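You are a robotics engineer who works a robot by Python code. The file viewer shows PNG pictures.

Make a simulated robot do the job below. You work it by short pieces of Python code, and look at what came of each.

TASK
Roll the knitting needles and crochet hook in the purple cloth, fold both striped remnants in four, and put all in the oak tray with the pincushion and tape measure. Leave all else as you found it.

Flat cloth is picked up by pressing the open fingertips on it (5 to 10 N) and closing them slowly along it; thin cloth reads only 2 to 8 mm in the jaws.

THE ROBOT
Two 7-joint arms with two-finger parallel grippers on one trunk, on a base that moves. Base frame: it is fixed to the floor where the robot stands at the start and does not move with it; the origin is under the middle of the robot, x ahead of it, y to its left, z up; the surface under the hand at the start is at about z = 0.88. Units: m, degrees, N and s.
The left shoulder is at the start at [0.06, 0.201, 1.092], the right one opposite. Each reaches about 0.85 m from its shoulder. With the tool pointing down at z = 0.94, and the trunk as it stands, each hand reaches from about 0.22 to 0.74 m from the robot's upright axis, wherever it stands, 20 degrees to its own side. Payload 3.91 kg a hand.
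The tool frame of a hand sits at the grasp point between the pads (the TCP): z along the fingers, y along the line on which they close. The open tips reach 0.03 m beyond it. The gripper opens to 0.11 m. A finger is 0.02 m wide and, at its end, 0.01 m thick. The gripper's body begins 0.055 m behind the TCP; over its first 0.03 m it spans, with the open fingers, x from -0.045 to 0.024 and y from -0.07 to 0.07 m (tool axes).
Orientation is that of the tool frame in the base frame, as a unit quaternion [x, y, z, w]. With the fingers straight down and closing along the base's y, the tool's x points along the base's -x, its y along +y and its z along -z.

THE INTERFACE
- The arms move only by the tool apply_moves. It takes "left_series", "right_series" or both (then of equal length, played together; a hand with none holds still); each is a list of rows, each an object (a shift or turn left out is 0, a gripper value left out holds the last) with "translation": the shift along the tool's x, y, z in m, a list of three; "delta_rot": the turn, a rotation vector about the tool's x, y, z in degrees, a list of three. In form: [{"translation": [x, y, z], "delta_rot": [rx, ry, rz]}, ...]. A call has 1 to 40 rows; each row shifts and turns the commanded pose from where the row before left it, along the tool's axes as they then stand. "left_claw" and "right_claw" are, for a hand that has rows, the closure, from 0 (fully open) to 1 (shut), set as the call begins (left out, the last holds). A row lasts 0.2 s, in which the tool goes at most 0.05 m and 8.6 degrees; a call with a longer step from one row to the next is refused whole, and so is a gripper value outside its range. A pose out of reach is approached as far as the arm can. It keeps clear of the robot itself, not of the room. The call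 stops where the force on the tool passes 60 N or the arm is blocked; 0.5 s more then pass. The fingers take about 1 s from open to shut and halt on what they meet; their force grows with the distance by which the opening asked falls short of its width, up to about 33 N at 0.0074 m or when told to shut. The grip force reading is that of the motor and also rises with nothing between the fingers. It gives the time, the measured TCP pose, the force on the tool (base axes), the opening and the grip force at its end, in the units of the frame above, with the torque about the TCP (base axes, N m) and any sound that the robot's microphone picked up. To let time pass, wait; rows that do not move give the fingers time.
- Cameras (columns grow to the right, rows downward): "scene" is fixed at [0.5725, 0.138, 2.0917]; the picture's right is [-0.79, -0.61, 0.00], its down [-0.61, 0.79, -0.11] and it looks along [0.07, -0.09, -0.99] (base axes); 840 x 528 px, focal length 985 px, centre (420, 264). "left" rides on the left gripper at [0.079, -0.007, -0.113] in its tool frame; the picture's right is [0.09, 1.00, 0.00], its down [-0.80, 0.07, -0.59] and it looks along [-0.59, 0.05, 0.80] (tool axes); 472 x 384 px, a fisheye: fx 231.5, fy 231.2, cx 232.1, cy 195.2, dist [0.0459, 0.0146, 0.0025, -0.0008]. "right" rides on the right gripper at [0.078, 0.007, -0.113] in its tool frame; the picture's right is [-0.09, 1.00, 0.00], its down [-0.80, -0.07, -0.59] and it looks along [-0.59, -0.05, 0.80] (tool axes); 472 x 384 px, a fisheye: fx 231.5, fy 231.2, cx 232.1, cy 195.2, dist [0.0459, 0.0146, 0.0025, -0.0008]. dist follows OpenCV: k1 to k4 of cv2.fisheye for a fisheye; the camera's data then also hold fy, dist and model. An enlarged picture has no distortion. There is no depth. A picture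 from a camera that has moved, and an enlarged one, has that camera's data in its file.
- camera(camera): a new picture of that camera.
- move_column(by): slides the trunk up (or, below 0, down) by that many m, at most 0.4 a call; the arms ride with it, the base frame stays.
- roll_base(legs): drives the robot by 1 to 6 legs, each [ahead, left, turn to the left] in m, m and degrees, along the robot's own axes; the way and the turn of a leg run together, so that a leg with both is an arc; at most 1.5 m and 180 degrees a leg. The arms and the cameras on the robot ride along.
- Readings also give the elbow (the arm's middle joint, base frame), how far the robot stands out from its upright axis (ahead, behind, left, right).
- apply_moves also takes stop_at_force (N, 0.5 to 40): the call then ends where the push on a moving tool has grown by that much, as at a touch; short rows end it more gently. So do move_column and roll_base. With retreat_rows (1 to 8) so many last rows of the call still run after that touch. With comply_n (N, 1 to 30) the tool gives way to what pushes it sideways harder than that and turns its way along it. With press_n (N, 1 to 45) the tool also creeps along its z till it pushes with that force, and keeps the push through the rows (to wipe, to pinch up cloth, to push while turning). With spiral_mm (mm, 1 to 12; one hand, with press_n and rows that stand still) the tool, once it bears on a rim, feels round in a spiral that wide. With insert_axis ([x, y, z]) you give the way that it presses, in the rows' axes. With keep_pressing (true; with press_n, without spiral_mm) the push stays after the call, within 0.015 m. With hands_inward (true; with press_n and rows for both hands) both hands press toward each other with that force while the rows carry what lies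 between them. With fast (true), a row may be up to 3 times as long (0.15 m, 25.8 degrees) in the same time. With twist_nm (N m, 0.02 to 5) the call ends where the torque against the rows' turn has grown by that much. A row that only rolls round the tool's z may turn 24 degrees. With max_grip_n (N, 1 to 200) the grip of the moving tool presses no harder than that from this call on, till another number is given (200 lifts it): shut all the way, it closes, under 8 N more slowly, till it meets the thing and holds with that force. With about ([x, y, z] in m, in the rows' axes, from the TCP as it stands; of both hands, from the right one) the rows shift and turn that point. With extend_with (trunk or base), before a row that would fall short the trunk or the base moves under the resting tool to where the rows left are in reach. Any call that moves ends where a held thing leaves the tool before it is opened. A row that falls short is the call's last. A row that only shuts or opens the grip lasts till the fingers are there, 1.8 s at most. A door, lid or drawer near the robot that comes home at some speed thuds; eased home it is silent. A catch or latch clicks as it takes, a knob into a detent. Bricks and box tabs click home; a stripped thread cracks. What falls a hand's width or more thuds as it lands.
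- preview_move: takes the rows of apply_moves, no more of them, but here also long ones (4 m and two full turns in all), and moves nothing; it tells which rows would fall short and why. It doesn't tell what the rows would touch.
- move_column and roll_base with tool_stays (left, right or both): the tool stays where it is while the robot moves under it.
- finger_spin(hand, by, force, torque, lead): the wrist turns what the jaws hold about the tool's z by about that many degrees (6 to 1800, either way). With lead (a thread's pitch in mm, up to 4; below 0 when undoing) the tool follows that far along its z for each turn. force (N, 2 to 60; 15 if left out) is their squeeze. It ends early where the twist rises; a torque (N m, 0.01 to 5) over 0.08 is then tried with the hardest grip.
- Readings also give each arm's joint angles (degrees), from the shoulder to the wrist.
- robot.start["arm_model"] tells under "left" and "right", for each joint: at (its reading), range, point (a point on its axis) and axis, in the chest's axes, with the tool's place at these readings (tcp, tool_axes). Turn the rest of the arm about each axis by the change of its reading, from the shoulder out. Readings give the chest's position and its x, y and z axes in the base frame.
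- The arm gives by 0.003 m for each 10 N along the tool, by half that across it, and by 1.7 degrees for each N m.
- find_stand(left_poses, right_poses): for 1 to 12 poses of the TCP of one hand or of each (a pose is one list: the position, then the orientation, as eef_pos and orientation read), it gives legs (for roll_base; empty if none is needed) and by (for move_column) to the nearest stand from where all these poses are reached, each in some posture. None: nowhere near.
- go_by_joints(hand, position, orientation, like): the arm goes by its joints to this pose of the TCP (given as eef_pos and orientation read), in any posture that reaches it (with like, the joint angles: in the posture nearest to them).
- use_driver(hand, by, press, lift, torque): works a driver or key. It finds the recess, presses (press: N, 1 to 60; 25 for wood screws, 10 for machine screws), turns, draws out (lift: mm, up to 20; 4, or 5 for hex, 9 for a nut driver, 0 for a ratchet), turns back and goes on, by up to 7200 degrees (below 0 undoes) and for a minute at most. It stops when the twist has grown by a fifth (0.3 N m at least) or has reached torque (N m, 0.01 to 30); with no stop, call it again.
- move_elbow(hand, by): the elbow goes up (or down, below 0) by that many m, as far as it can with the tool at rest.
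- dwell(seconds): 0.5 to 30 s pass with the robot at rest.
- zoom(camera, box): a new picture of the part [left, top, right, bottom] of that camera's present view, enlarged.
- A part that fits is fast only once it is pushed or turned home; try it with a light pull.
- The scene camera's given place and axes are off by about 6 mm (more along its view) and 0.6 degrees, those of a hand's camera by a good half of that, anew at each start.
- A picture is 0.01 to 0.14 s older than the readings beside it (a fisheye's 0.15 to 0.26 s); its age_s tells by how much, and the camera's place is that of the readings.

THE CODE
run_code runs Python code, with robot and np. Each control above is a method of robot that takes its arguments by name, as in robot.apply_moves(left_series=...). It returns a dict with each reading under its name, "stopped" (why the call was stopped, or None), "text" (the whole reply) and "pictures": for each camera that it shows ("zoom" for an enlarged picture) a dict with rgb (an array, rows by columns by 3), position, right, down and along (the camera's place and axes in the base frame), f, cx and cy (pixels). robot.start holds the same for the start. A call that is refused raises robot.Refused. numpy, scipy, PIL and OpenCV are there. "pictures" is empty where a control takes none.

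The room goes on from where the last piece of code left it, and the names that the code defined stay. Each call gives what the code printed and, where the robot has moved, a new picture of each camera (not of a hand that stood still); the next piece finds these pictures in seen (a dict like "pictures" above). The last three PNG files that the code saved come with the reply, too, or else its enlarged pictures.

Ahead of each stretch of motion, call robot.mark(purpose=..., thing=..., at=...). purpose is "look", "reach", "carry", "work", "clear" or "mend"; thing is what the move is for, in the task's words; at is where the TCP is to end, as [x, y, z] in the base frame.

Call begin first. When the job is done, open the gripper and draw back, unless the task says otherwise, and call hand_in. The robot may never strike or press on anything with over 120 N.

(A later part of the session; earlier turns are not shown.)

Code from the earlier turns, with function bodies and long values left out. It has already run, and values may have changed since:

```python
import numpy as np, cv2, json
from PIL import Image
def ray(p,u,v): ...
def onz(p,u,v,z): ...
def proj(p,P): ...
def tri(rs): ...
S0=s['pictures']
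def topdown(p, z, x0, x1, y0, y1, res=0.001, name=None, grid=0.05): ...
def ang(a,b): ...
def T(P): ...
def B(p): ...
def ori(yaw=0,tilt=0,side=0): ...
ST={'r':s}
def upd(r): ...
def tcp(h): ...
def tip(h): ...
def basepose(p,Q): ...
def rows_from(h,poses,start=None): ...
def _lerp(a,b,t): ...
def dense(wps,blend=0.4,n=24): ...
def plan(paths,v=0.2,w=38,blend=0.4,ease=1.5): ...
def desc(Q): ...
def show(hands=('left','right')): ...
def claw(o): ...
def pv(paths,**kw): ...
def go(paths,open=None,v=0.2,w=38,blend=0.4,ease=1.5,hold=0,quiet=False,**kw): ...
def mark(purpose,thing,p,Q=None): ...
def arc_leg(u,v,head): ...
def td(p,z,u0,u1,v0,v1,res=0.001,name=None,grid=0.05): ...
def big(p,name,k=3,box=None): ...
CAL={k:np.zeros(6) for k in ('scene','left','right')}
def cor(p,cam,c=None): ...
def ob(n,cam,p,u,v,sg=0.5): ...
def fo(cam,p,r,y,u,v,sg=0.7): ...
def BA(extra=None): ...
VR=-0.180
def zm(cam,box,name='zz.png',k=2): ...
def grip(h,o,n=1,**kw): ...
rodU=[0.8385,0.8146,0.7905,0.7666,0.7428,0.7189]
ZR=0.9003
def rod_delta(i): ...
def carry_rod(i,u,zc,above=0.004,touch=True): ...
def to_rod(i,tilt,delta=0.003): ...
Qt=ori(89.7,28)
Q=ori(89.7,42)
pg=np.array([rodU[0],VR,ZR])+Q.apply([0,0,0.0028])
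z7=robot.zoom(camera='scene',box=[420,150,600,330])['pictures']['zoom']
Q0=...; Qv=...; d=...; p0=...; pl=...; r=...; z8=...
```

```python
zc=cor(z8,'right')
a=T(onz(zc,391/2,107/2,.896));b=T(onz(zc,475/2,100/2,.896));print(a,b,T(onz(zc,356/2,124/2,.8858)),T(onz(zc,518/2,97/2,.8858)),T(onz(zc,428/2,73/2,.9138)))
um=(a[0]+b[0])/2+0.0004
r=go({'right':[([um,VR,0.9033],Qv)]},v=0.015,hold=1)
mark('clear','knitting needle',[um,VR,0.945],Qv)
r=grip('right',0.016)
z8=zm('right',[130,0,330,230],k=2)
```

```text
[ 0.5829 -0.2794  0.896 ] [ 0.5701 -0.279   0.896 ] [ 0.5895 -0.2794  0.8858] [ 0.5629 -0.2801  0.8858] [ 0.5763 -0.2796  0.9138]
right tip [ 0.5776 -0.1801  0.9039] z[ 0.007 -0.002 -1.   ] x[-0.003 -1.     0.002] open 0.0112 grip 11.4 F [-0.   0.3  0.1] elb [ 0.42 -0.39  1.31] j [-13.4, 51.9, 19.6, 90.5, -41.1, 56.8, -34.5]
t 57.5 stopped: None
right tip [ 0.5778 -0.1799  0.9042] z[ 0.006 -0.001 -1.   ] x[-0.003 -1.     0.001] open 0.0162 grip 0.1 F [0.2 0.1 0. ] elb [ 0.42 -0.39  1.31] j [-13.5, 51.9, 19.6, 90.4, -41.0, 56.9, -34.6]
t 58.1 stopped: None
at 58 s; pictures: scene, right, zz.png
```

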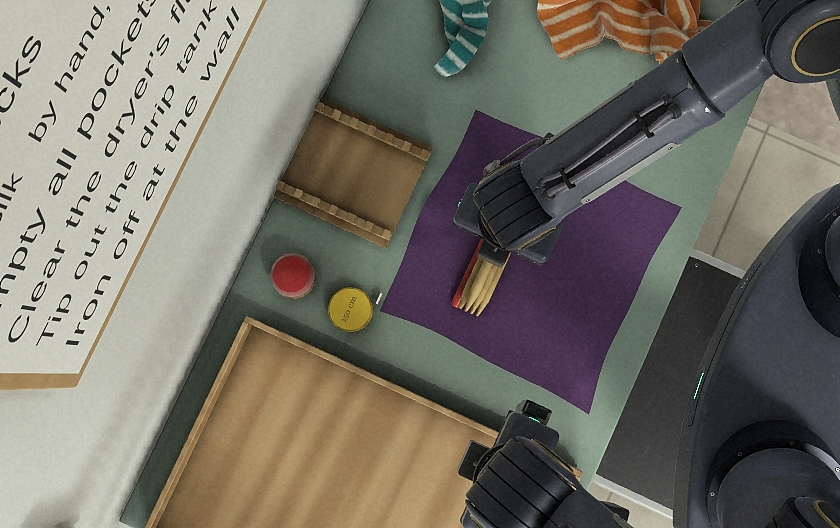

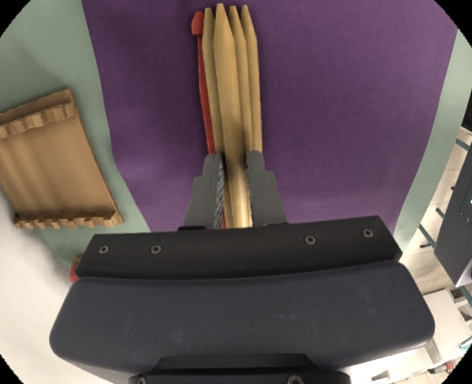

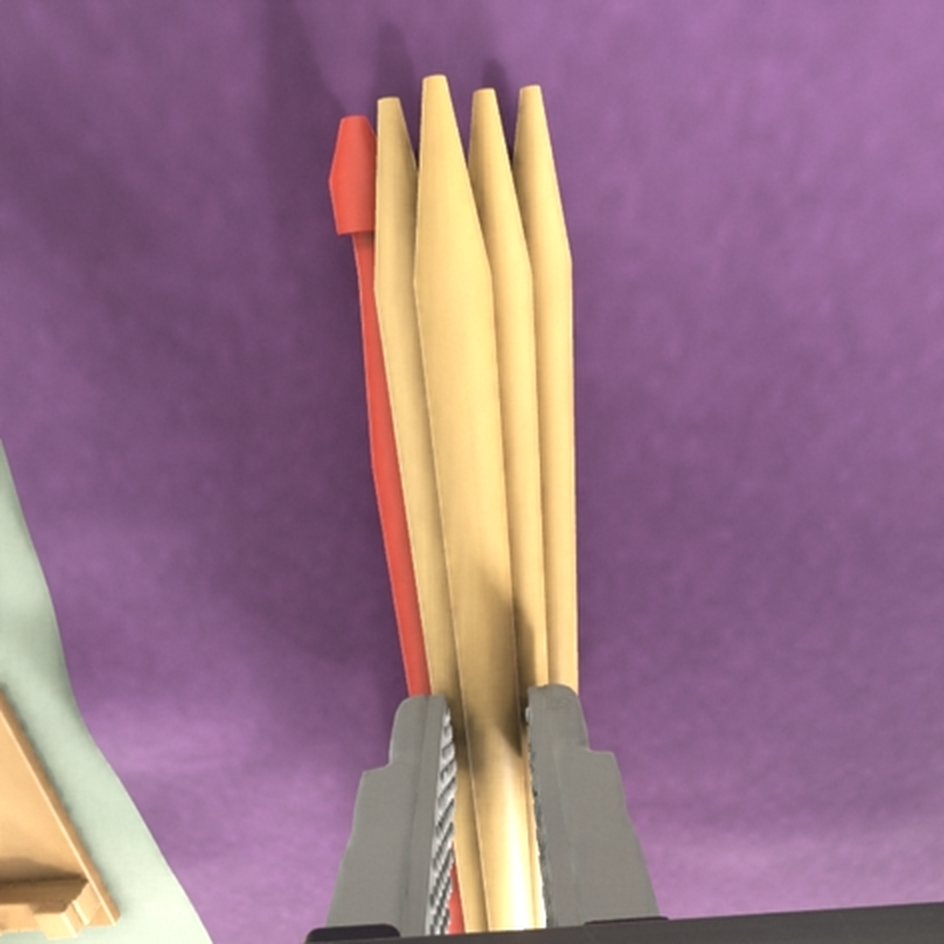

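```python
def purple(rgb):
    a=rgb.astype(int);return (a[...,0]>a[...,1]+8)&(a[...,2]>a[...,1]+12)
im=td(cor(S0['scene'],'scene'),0.88,0.35,0.75,-0.36,0.02,0.0005,grid=0)
m=purple(cv2.GaussianBlur(im,(5,5),0))
for v in np.arange(-0.05,-0.32,-0.02):
    c=int((0.02-v)/0.0005);rr=np.where(m[:,c])[0];print('%.2f far %.4f near %.4f'%(v,0.75-rr.min()*0.0005,0.75-rr.max()*0.0005))
td(cor(seen['scene'],'scene'),0.88,0.33,0.87,-0.5,0.1,0.0006,'td.png')
Ql=ori(-90,0);Qr=ori(90,0)
pv({'right':[([0.578,VR,0.96],Qv),([0.65,-0.255,0.95],Qr),([0.65,-0.255,0.89],Qr)],'left':[([0.55,0.0,1.02],ori(-45)),([0.65,-0.10,0.95],Ql),([0.65,-0.10,0.89],Ql)]})
```

```text
-0.05 far 0.6725 near 0.3945
-0.07 far 0.6730 near 0.3975
-0.09 far 0.6735 near 0.4005
-0.11 far 0.6750 near 0.4015
-0.13 far 0.6770 near 0.4010
-0.15 far 0.6790 near 0.3995
-0.17 far 0.6800 near 0.3985
-0.19 far 0.6795 near 0.3985
-0.21 far 0.6765 near 0.3985
-0.23 far 0.6735 near 0.3985
-0.25 far 0.6715 near 0.3975
-0.27 far 0.6705 near 0.3950
-0.29 far 0.6705 near 0.3920
-0.31 far 0.6710 near 0.3910
rows 15 every row is in reach
at 58 s; pictures: scene, td.png
```

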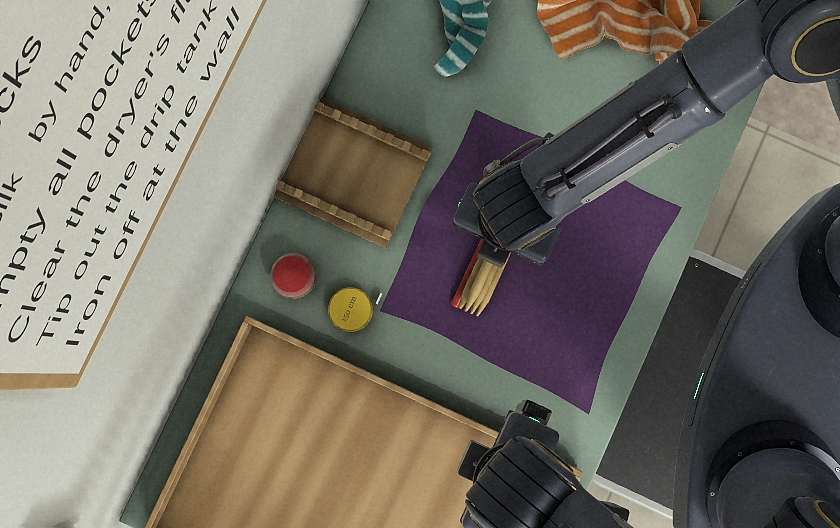

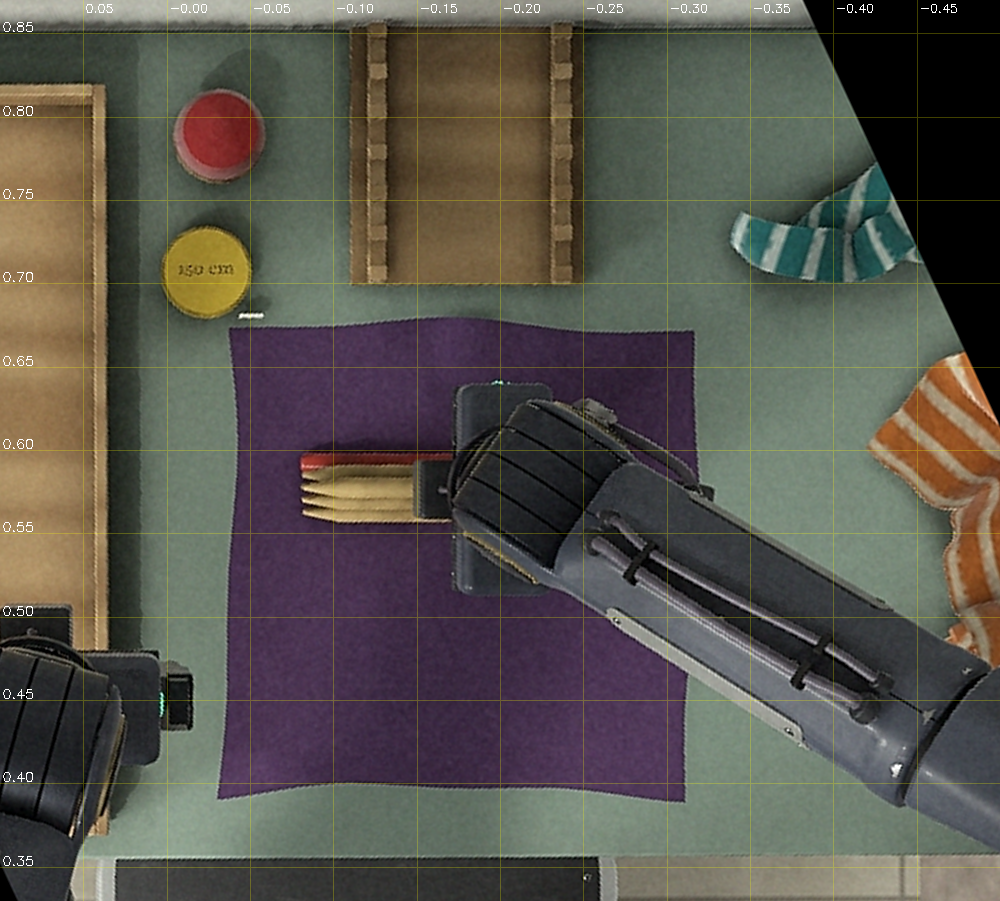

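```python
Ql=ori(-90,0);Qr=ori(90,0)
VL,VRr=-0.10,-0.26
mark('reach','purple cloth',[0.649,VRr,0.88],Qr)
pr,_=tip('right')
r=go({'right':[(pr+[0,0,0.04],Qv),([0.649,VRr,0.94],Qr),([0.649,VRr,0.886],Qr)],
      'left':[([0.54,0.02,1.03],ori(-35)),([0.652,VL,0.94],Ql),([0.652,VL,0.886],Ql)]},open={'left':0.028,'right':0.028},v=0.18,hold=1)
za=zm('right',[100,0,370,260],'za.png');zb=zm('left',[100,0,370,260],'zb.png')
```

```text
right tip [ 0.6486 -0.2611  0.8855] z[-0.    -0.003 -1.   ] x[-0.003 -1.     0.003] open 0.0282 grip 0.1 F [-0.3 -0.5  0. ] elb [ 0.44 -0.43  1.28] j [-3.4, 54.7, 17.9, 80.5, -40.6, 59.2, -49.8]
left tip [ 0.6515 -0.1003  0.8875] z[ 0.002 -0.003 -1.   ] x[ 0.002  1.    -0.003] open 0.0278 grip 0.1 F [-0.1  0.1  0.1] elb [0.44 0.06 1.29] j [-7.1, 53.9, 12.0, 79.9, -35.1, 57.3, -53.3]
t 62.2 stopped: None
at 62 s; pictures: scene, right, left, za.png, zb.png
```

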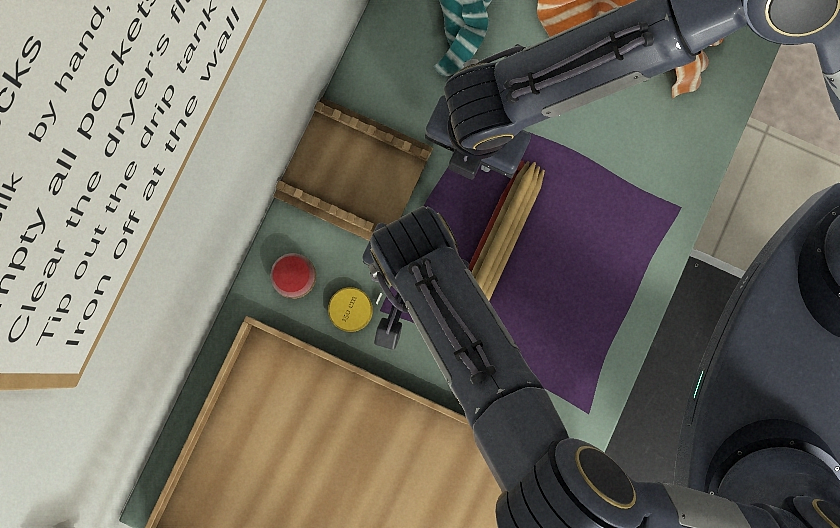

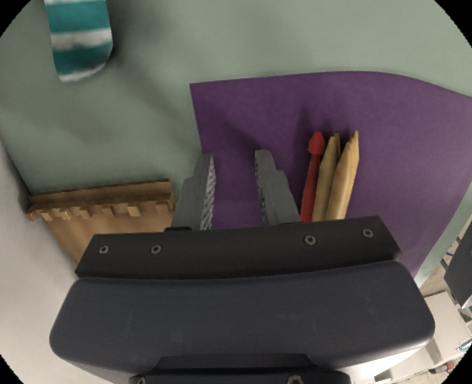

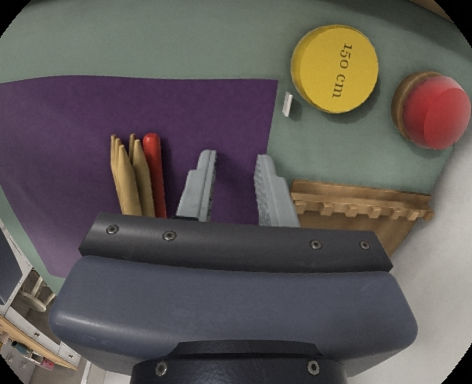

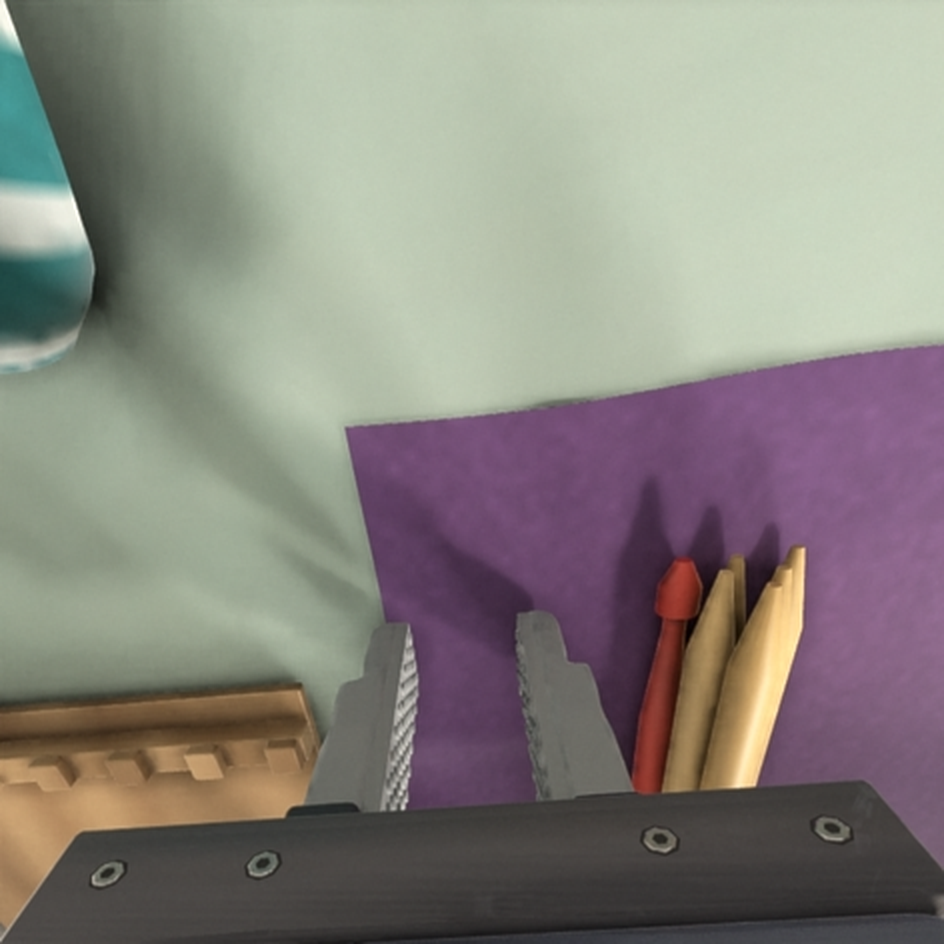

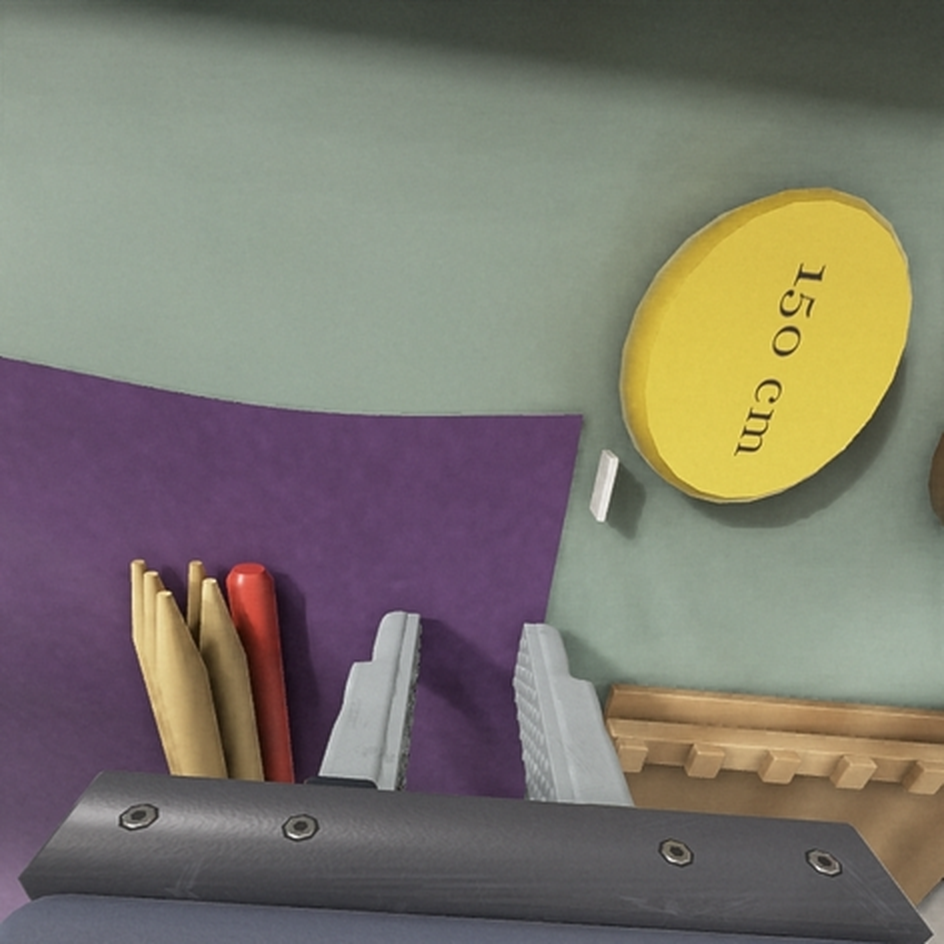

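```python
ob('c4','right',za,346/2,428/2,1);ob('c3','left',zb,583/2,415/2,0.7)
fo('left',zb,ST['r'],-0.0139,420/2,614/2);fo('left',zb,ST['r'],0.0139,526/2,624/2)
import io,contextlib
with contextlib.redirect_stdout(io.StringIO()): PT=BA()
print(CAL)
mark('work','purple cloth',[0.649,VRr,0.88],Qr)
r=go({'right':[([0.649,VRr,0.881],Qr)],'left':[([0.652,VL,0.881],Ql)]},v=0.02,ease=0,hold=4,press_n=7)
```

```text
{'scene': array([-0.0018, -0.0035,  0.0073,  0.0005, -0.0051, -0.0002]), 'left': array([-0.002 , -0.0011, -0.0036, -0.003 ,  0.0013, -0.0067]), 'right': array([-0.0038, -0.0031,  0.0023, -0.0098,  0.0051,  0.004 ])}
right tip [ 0.6494 -0.2595  0.8816] z[ 0.001 -0.002 -1.   ] x[-0.003 -1.     0.002] open 0.0281 grip 0.1 F [-1.  -1.3  7.1] elb [ 0.44 -0.43  1.28] j [-3.6, 55.4, 17.7, 80.0, -40.8, 58.8, -49.6]
left tip [ 0.6528 -0.1003  0.8809] z[ 0.001  0.006 -1.   ] x[0.002 1.    0.006] open 0.0277 grip 0.0 F [-1.5  0.3  6.8] elb [0.44 0.05 1.29] j [-7.2, 55.1, 11.6, 79.1, -35.4, 57.3, -53.3]
t 63.6 stopped: None
at 64 s; pictures: scene, right, left
```

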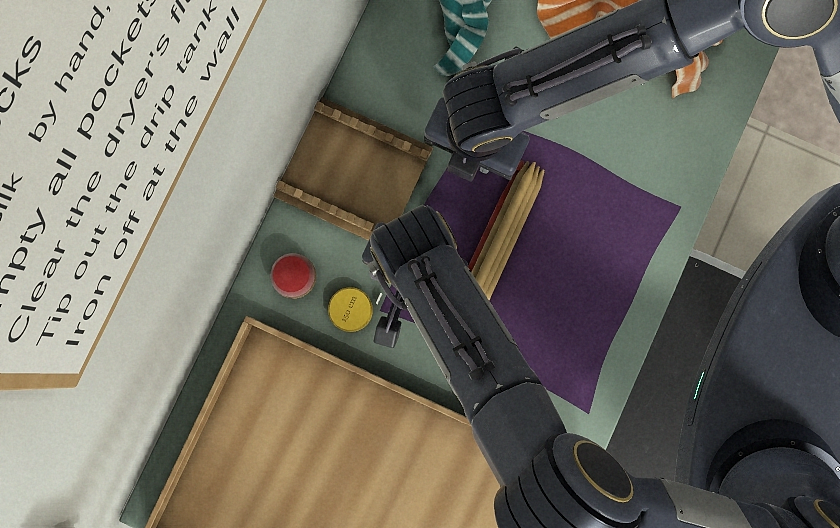

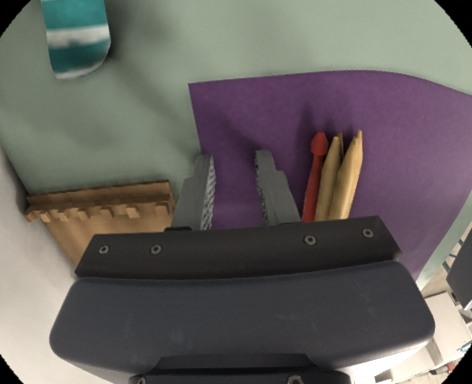

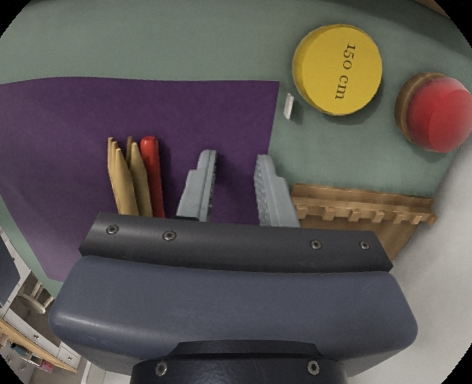

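```python
r=grip(['left','right'],0,n=5,max_grip_n=15,press_n=7)
za=zm('right',[100,0,370,260],'za.png');zb=zm('left',[100,0,370,260],'zb.png')
```

```text
left tip [ 0.6524 -0.1003  0.8809] z[ 0.005  0.004 -1.   ] x[0.003 1.    0.004] open 0.0018 grip 17.1 F [-0.4 -0.4  5. ] elb [0.44 0.06 1.29] j [-7.2, 54.9, 11.5, 79.5, -35.6, 56.7, -53.2]
right tip [ 0.6494 -0.2593  0.8816] z[ 0.003  0.003 -1.   ] x[ 0.002 -1.    -0.002] open 0.0018 grip 17.2 F [-1.5 -0.2  7.2] elb [ 0.44 -0.43  1.28] j [-3.4, 55.3, 17.8, 80.2, -40.8, 58.6, -50.0]
t 66.5 stopped: None
at 67 s; pictures: scene, right, left, za.png, zb.png
```

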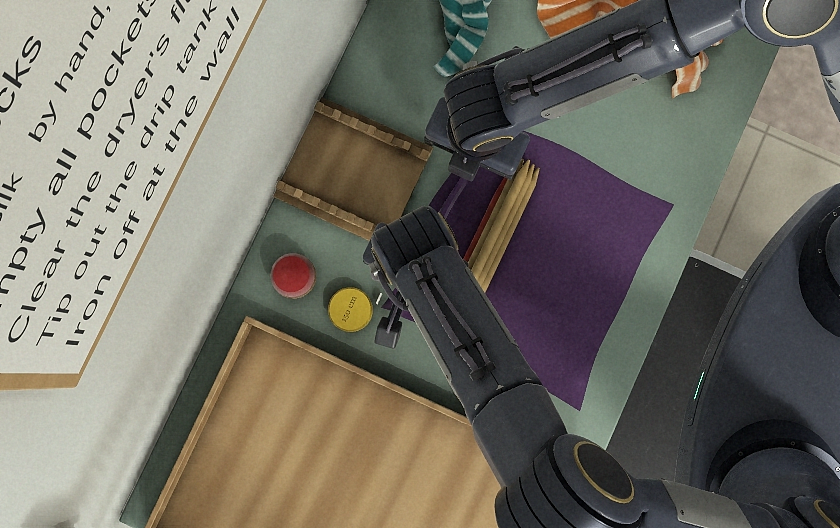

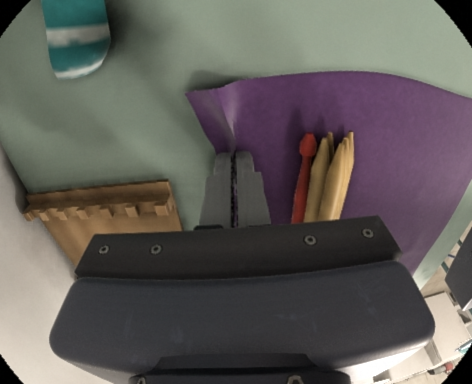

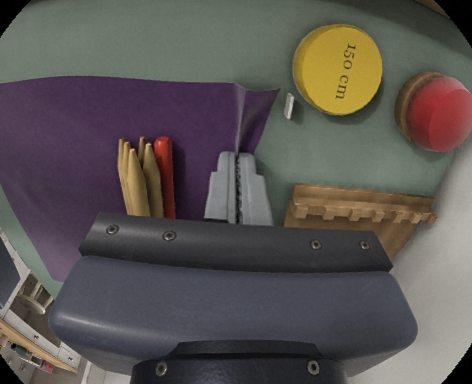

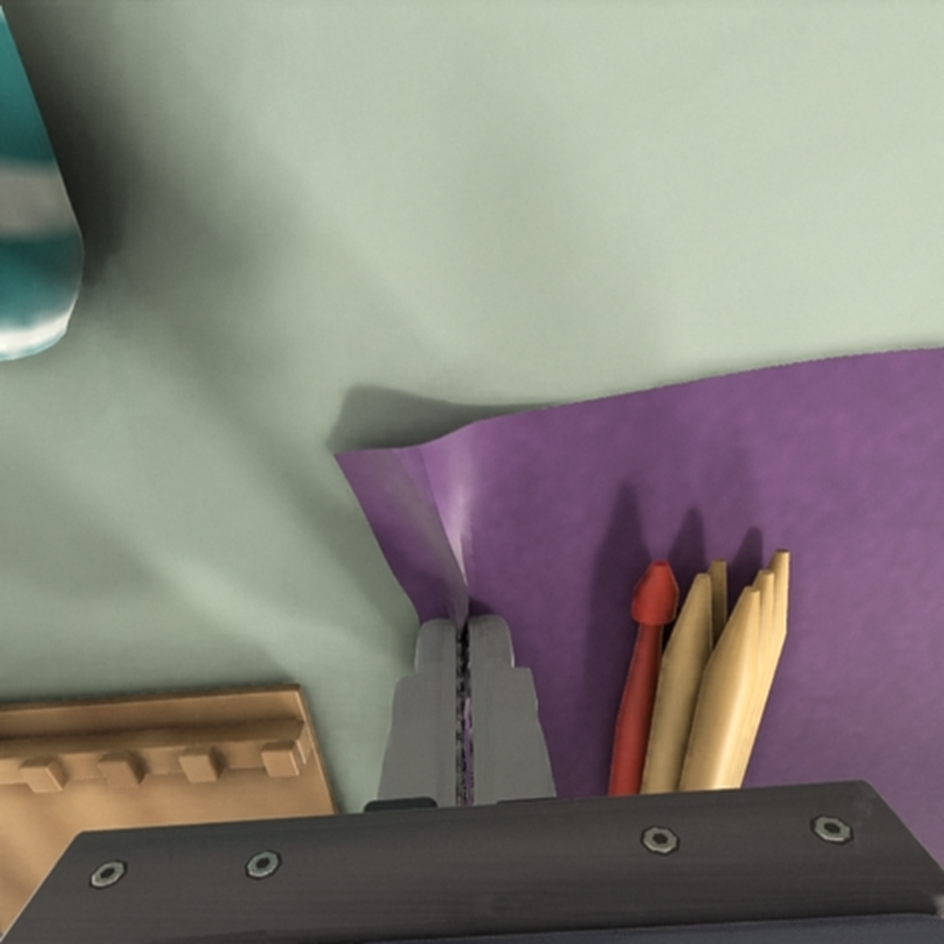

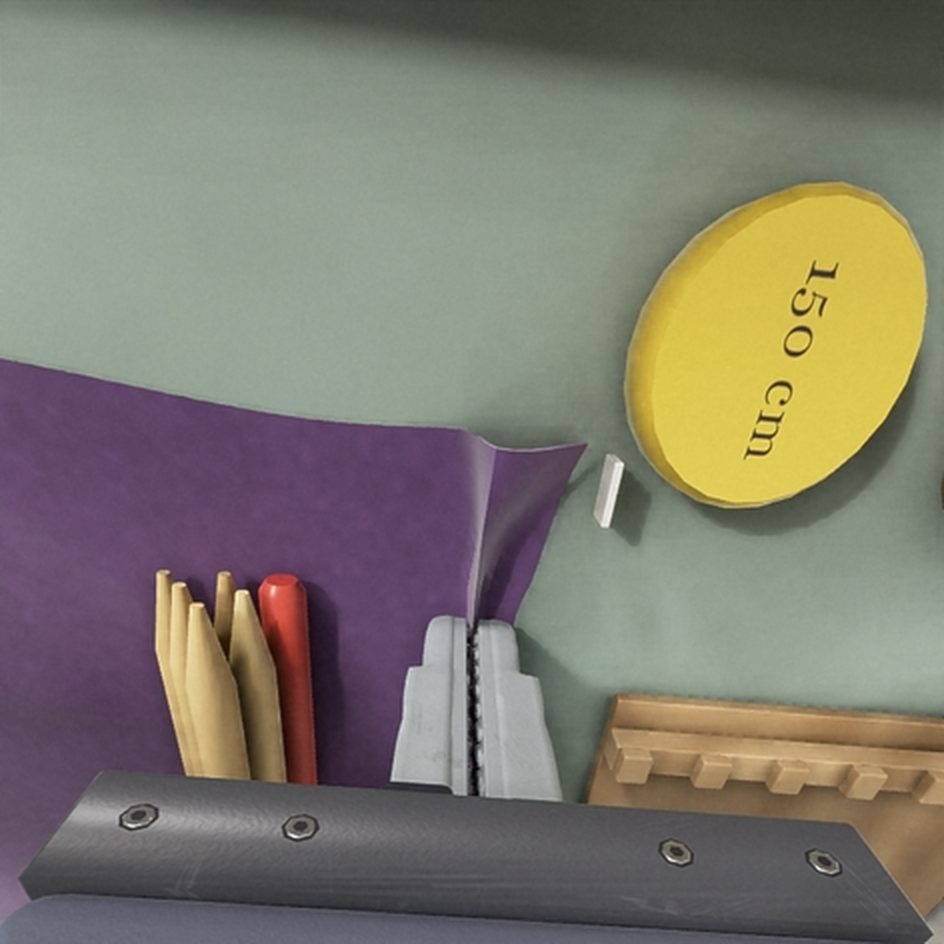

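```python
A=cor(za,'right');Bc=cor(zb,'left')
for n,z,ra,lb in [('hook',.886,(659,563),(283,582)),('b2',.886,(718,562),(224,574)),('b3',.886,(782,552),(163,572)),('m1',.8955,(702,576),(241,593)),('m2',.8955,(765,572),(179,585)),('top',.905,(751,590),(197,605))]:
    print(n,T(onz(A,ra[0]/2,ra[1]/2,z)),T(onz(Bc,lb[0]/2,lb[1]/2,z)))
```

```text
hook [ 0.5998 -0.2807  0.886 ] [ 0.6031 -0.083   0.886 ]
b2 [ 0.5854 -0.2797  0.886 ] [ 0.5883 -0.0821  0.886 ]
b3 [ 0.5704 -0.2809  0.886 ] [ 0.5729 -0.083   0.886 ]
m1 [ 0.5926 -0.2807  0.8955] [ 0.5953 -0.0826  0.8955]
m2 [ 0.5783 -0.2804  0.8955] [ 0.5807 -0.0818  0.8955]
top [ 0.5854 -0.2808  0.905 ] [ 0.5884 -0.082   0.905 ]
at 67 s; pictures: none, as the robot has not moved
```

```python
def both(path,vl,vr,dl=0,dr=0,yl=-90,yr=90):
    return {'left':[([u+dl,vl,z],ori(yl,t)) for u,z,t in path],'right':[([u+dr,vr,z],ori(yr,t)) for u,z,t in path]}
path=[(0.648,0.895,4),(0.637,0.910,12),(0.622,0.921,20),(0.606,0.924,28),(0.588,0.920,38),(0.578,0.9145,45)]
P=both(path,VL,VRr,0.0015,-0.0015)
pv(P,v=0.06,w=25)
mark('work','purple cloth',P['right'][-1][0],P['right'][-1][1])
r=go(P,v=0.06,w=25,hold=1)
za=zm('right',[100,0,370,260],'za.png');zb=zm('left',[100,0,370,260],'zb.png')
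```

```text
rows 12 every row is in reach
left tip [ 0.5797 -0.1008  0.9118] z[ 0.703  0.002 -0.711] x[-0.003  1.    -0.001] open 0.0018 grip 17.2 F [0.1 0.1 0. ] elb [ 0.35 -0.01  1.37] j [-33.5, 42.0, -10.6, 129.9, -133.2, 37.2, 60.7]
right tip [ 0.576  -0.2598  0.9113] z[ 0.705 -0.    -0.709] x[-0.002 -1.    -0.001] open 0.0018 grip 16.7 F [-0.1 -0.1 -0.1] elb [ 0.37 -0.38  1.36] j [-25.5, 41.4, -1.5, 130.6, -131.6, 42.0, 55.7]
t 70.2 stopped: None
at 70 s; pictures: scene, right, left, za.png, zb.png
```

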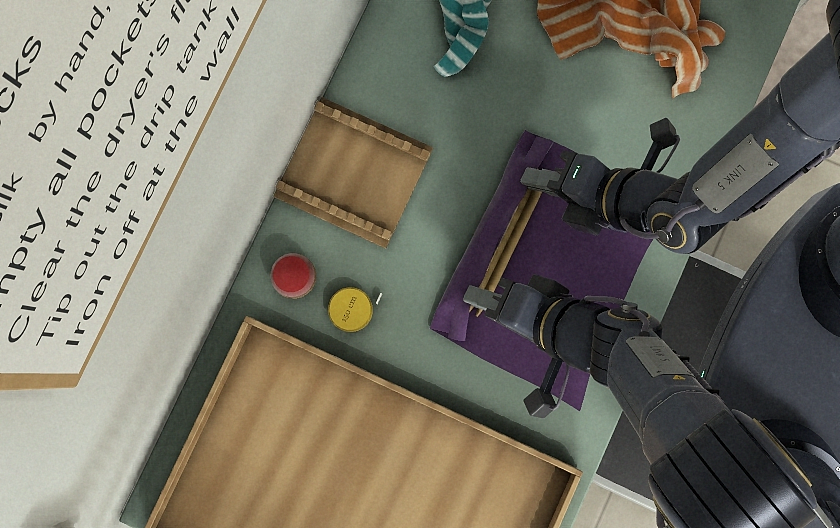

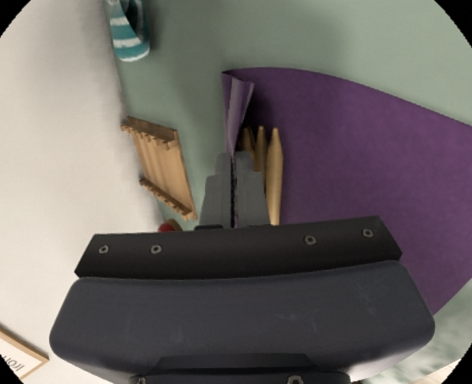

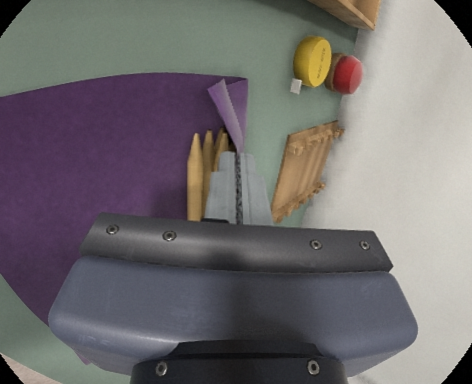

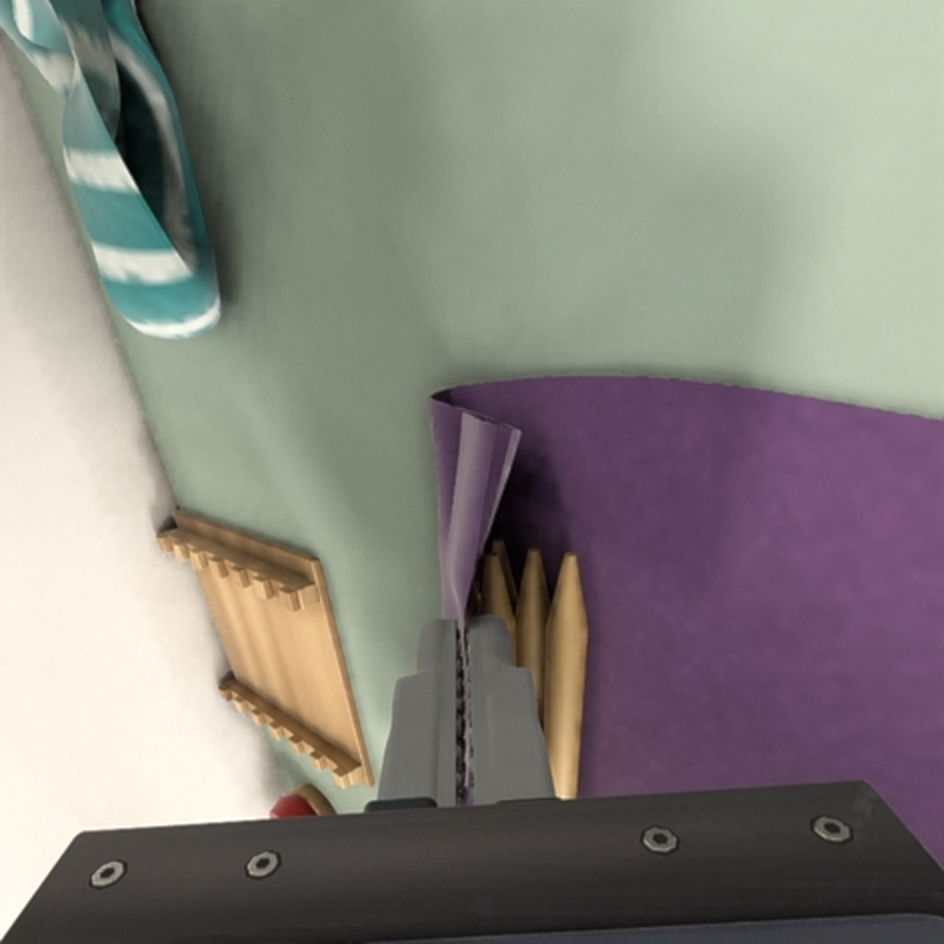

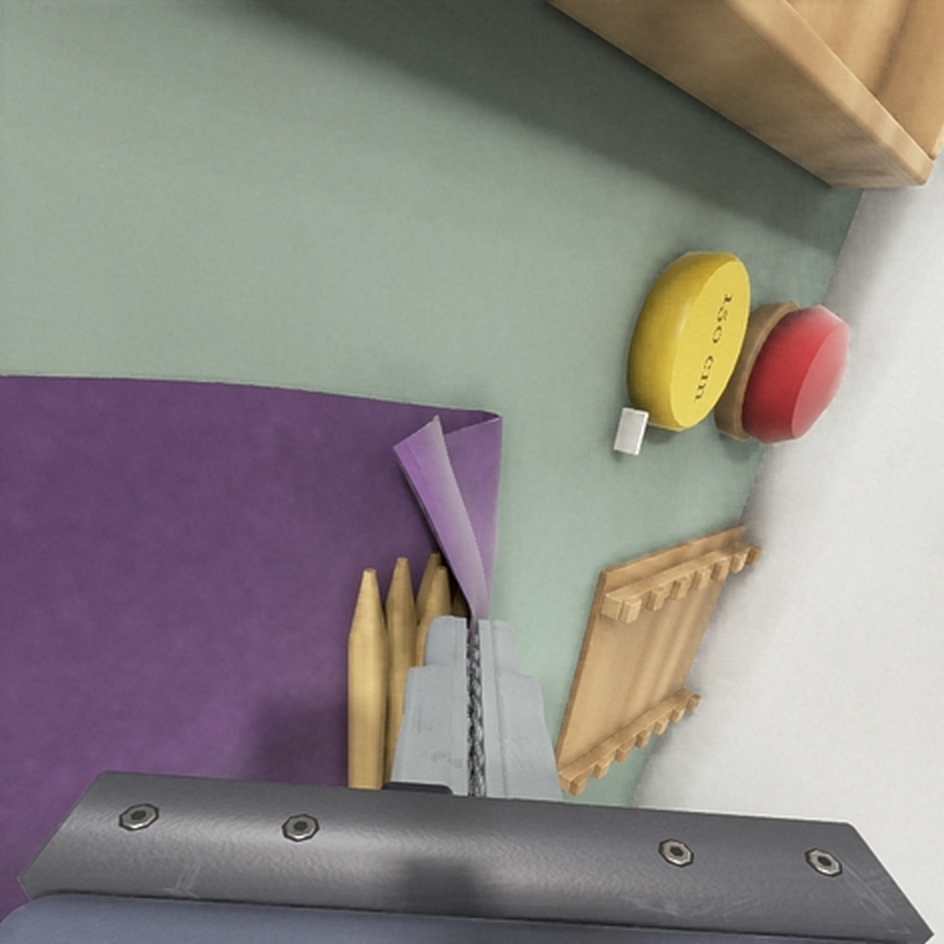

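```python
zs=zm('scene',[415,245,555,355],'zs.png',k=1)
zs2=zm('scene',[470,120,610,230],'zs2.png',k=1)
td(cor(seen['scene'],'scene'),0.895,0.45,0.70,-0.36,0.0,0.0004,'td.png',grid=0.02);
```

```text
at 70 s; pictures: zs.png, zs2.png, td.png
```

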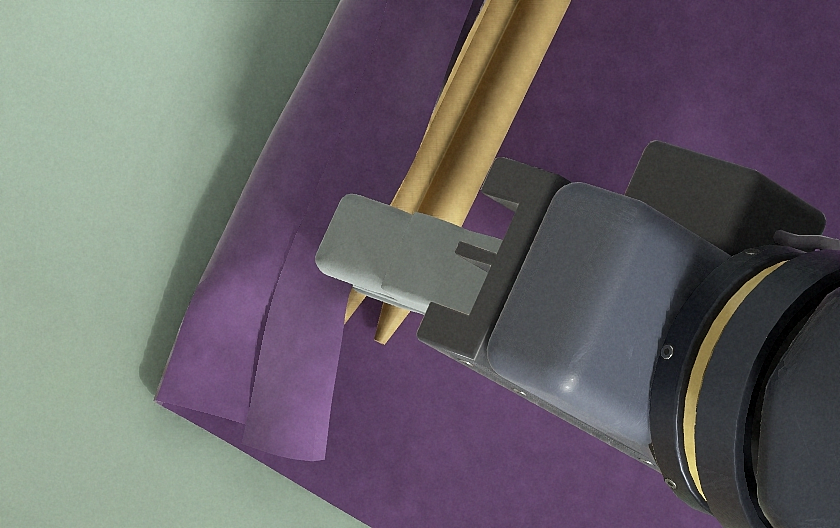

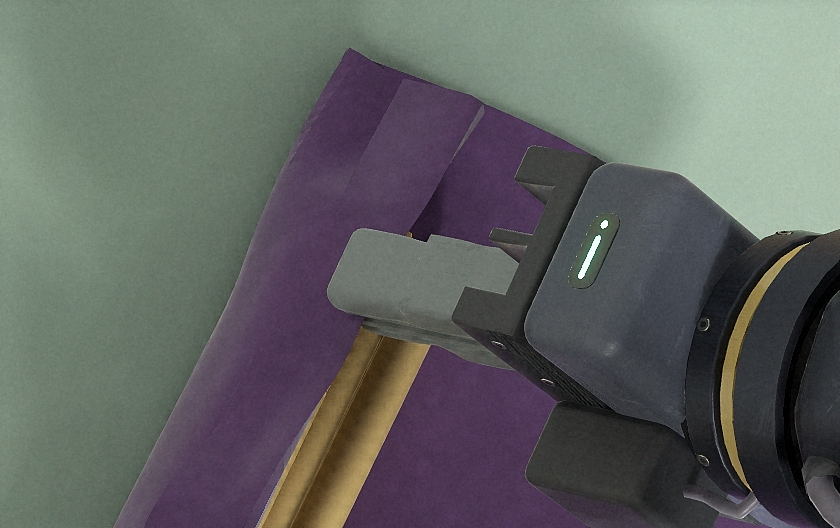

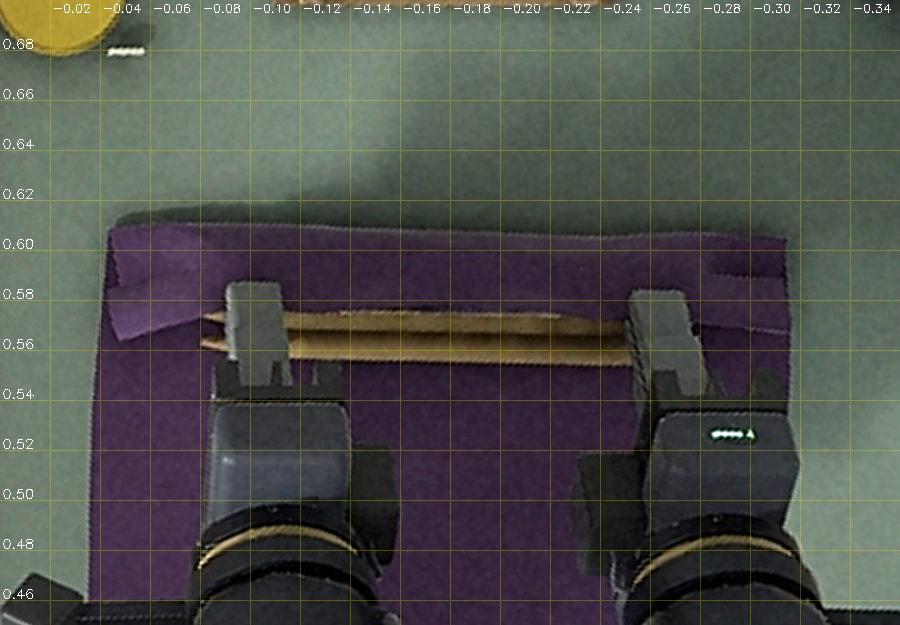

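```python
P=both([(0.574,0.918,45),(0.566,0.924,45)],VL,VRr,0.0015,-0.0015)
mark('clear','purple cloth',P['right'][-1][0],P['right'][-1][1])
r=go(P,v=0.025,open={'left':0.028,'right':0.028},hold=2)
za=zm('right',[100,0,370,260],'za.png');zb=zm('left',[100,0,370,260],'zb.png')
td(cor(seen['scene'],'scene'),0.895,0.45,0.70,-0.36,0.0,0.0004,'td.png',grid=0.02) if False else None
```

```text
left tip [ 0.5669 -0.0994  0.924 ] z[ 0.707  0.005 -0.707] x[-0.004  1.     0.003] open 0.0278 grip 0.0 F [ 0.   0.  -0.2] elb [ 0.34 -0.    1.38] j [-35.4, 39.2, -10.6, 132.3, -130.8, 37.6, 59.4]
right tip [ 0.5647 -0.2597  0.9239] z[ 0.705 -0.    -0.709] x[-0.002 -1.    -0.001] open 0.0278 grip 0.1 F [ 0.  -0.7  0.3] elb [ 0.35 -0.38  1.38] j [-27.1, 38.4, -1.2, 132.6, -128.6, 41.7, 54.0]
t 72.0 stopped: None
at 73 s; pictures: scene, right, left, za.png, zb.png
```

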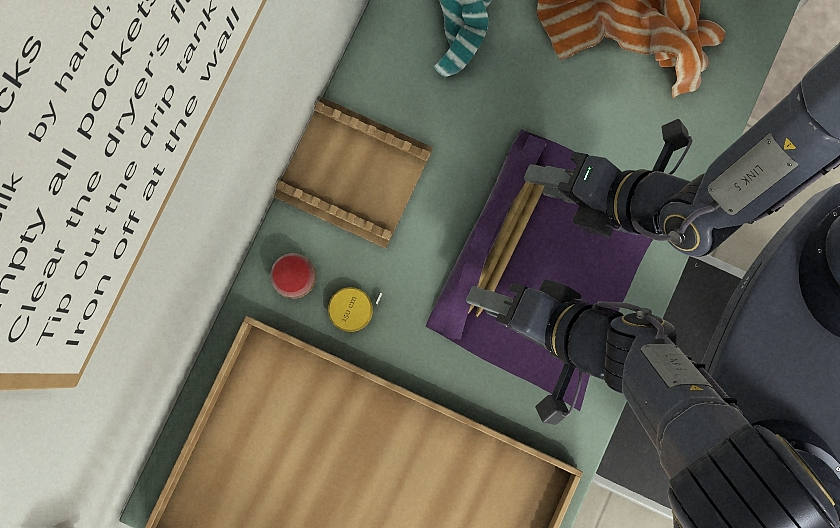

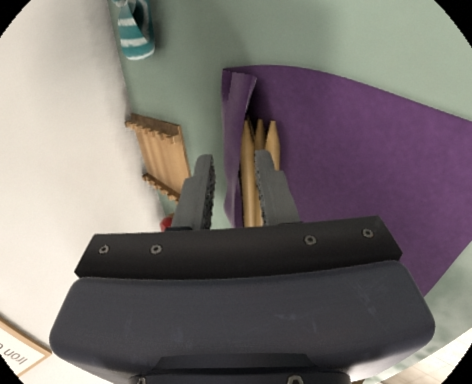

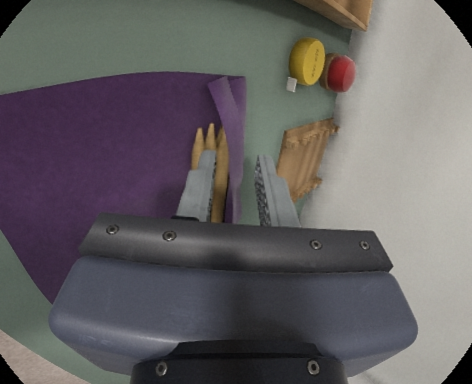

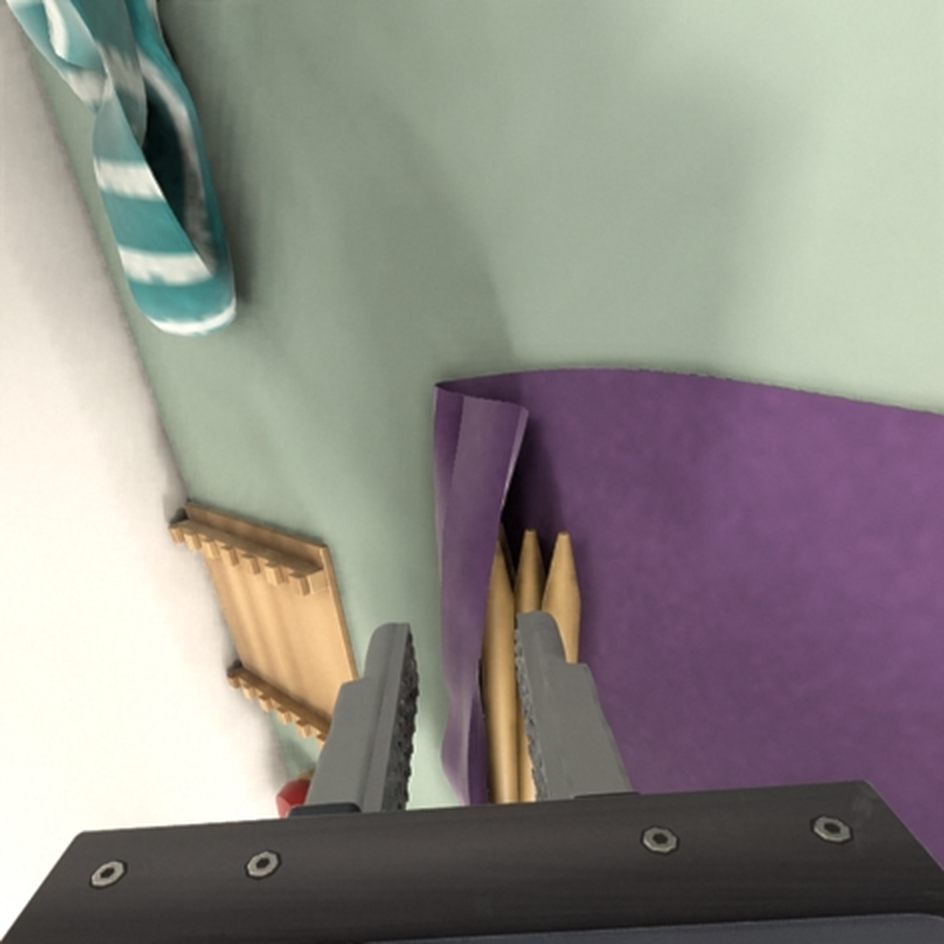

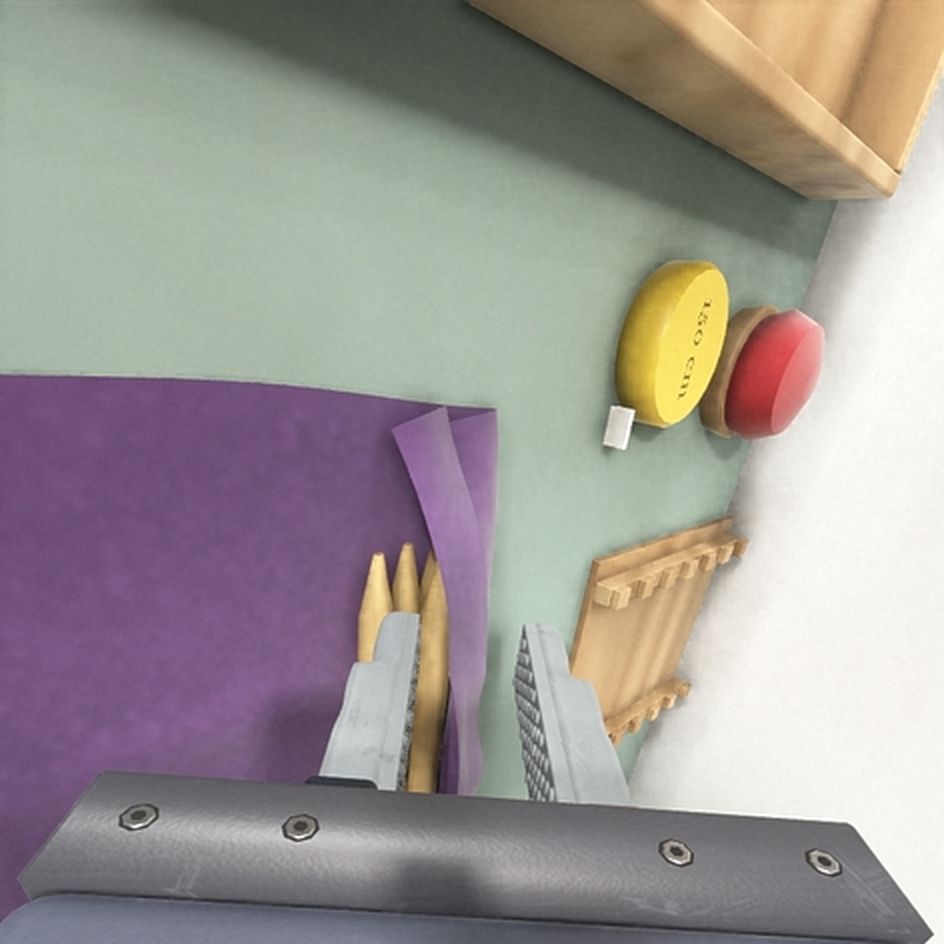

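```python
P=both([(0.53,0.96,35),(0.434,0.94,0),(0.434,0.89,0)],VL,VRr,0.002,-0.002)
pv(P)
mark('reach','purple cloth',[0.432,VRr,0.881],Qr)
r=go(P,v=0.16,hold=1)
za=zm('right',[60,0,410,260],'za.png');zb=zm('left',[60,0,410,260],'zb.png')
td(cor(robot.camera(camera='scene')['pictures']['scene'],'scene'),0.89,0.36,0.70,-0.36,0.0,0.0004,'td.png',grid=0.02);
```

```text
rows 9 every row is in reach
left tip [ 0.4362 -0.0998  0.8897] z[-0.005 -0.004 -1.   ] x[ 0.001  1.    -0.004] open 0.0278 grip 0.2 F [-0.1  0.1 -0.1] elb [0.34 0.04 1.38] j [-24.8, 33.7, -0.2, 125.7, -33.2, 33.8, -35.3]
right tip [ 0.4311 -0.26    0.8897] z[ 0.004 -0.002 -1.   ] x[ 0.004 -1.     0.002] open 0.0278 grip 0.2 F [-0.4 -0.3  0.2] elb [ 0.34 -0.42  1.38] j [-19.6, 33.7, 6.9, 126.8, -40.2, 35.6, -28.4]
t 76.5 stopped: None
at 77 s; pictures: scene, right, left, za.png, zb.png, td.png
```

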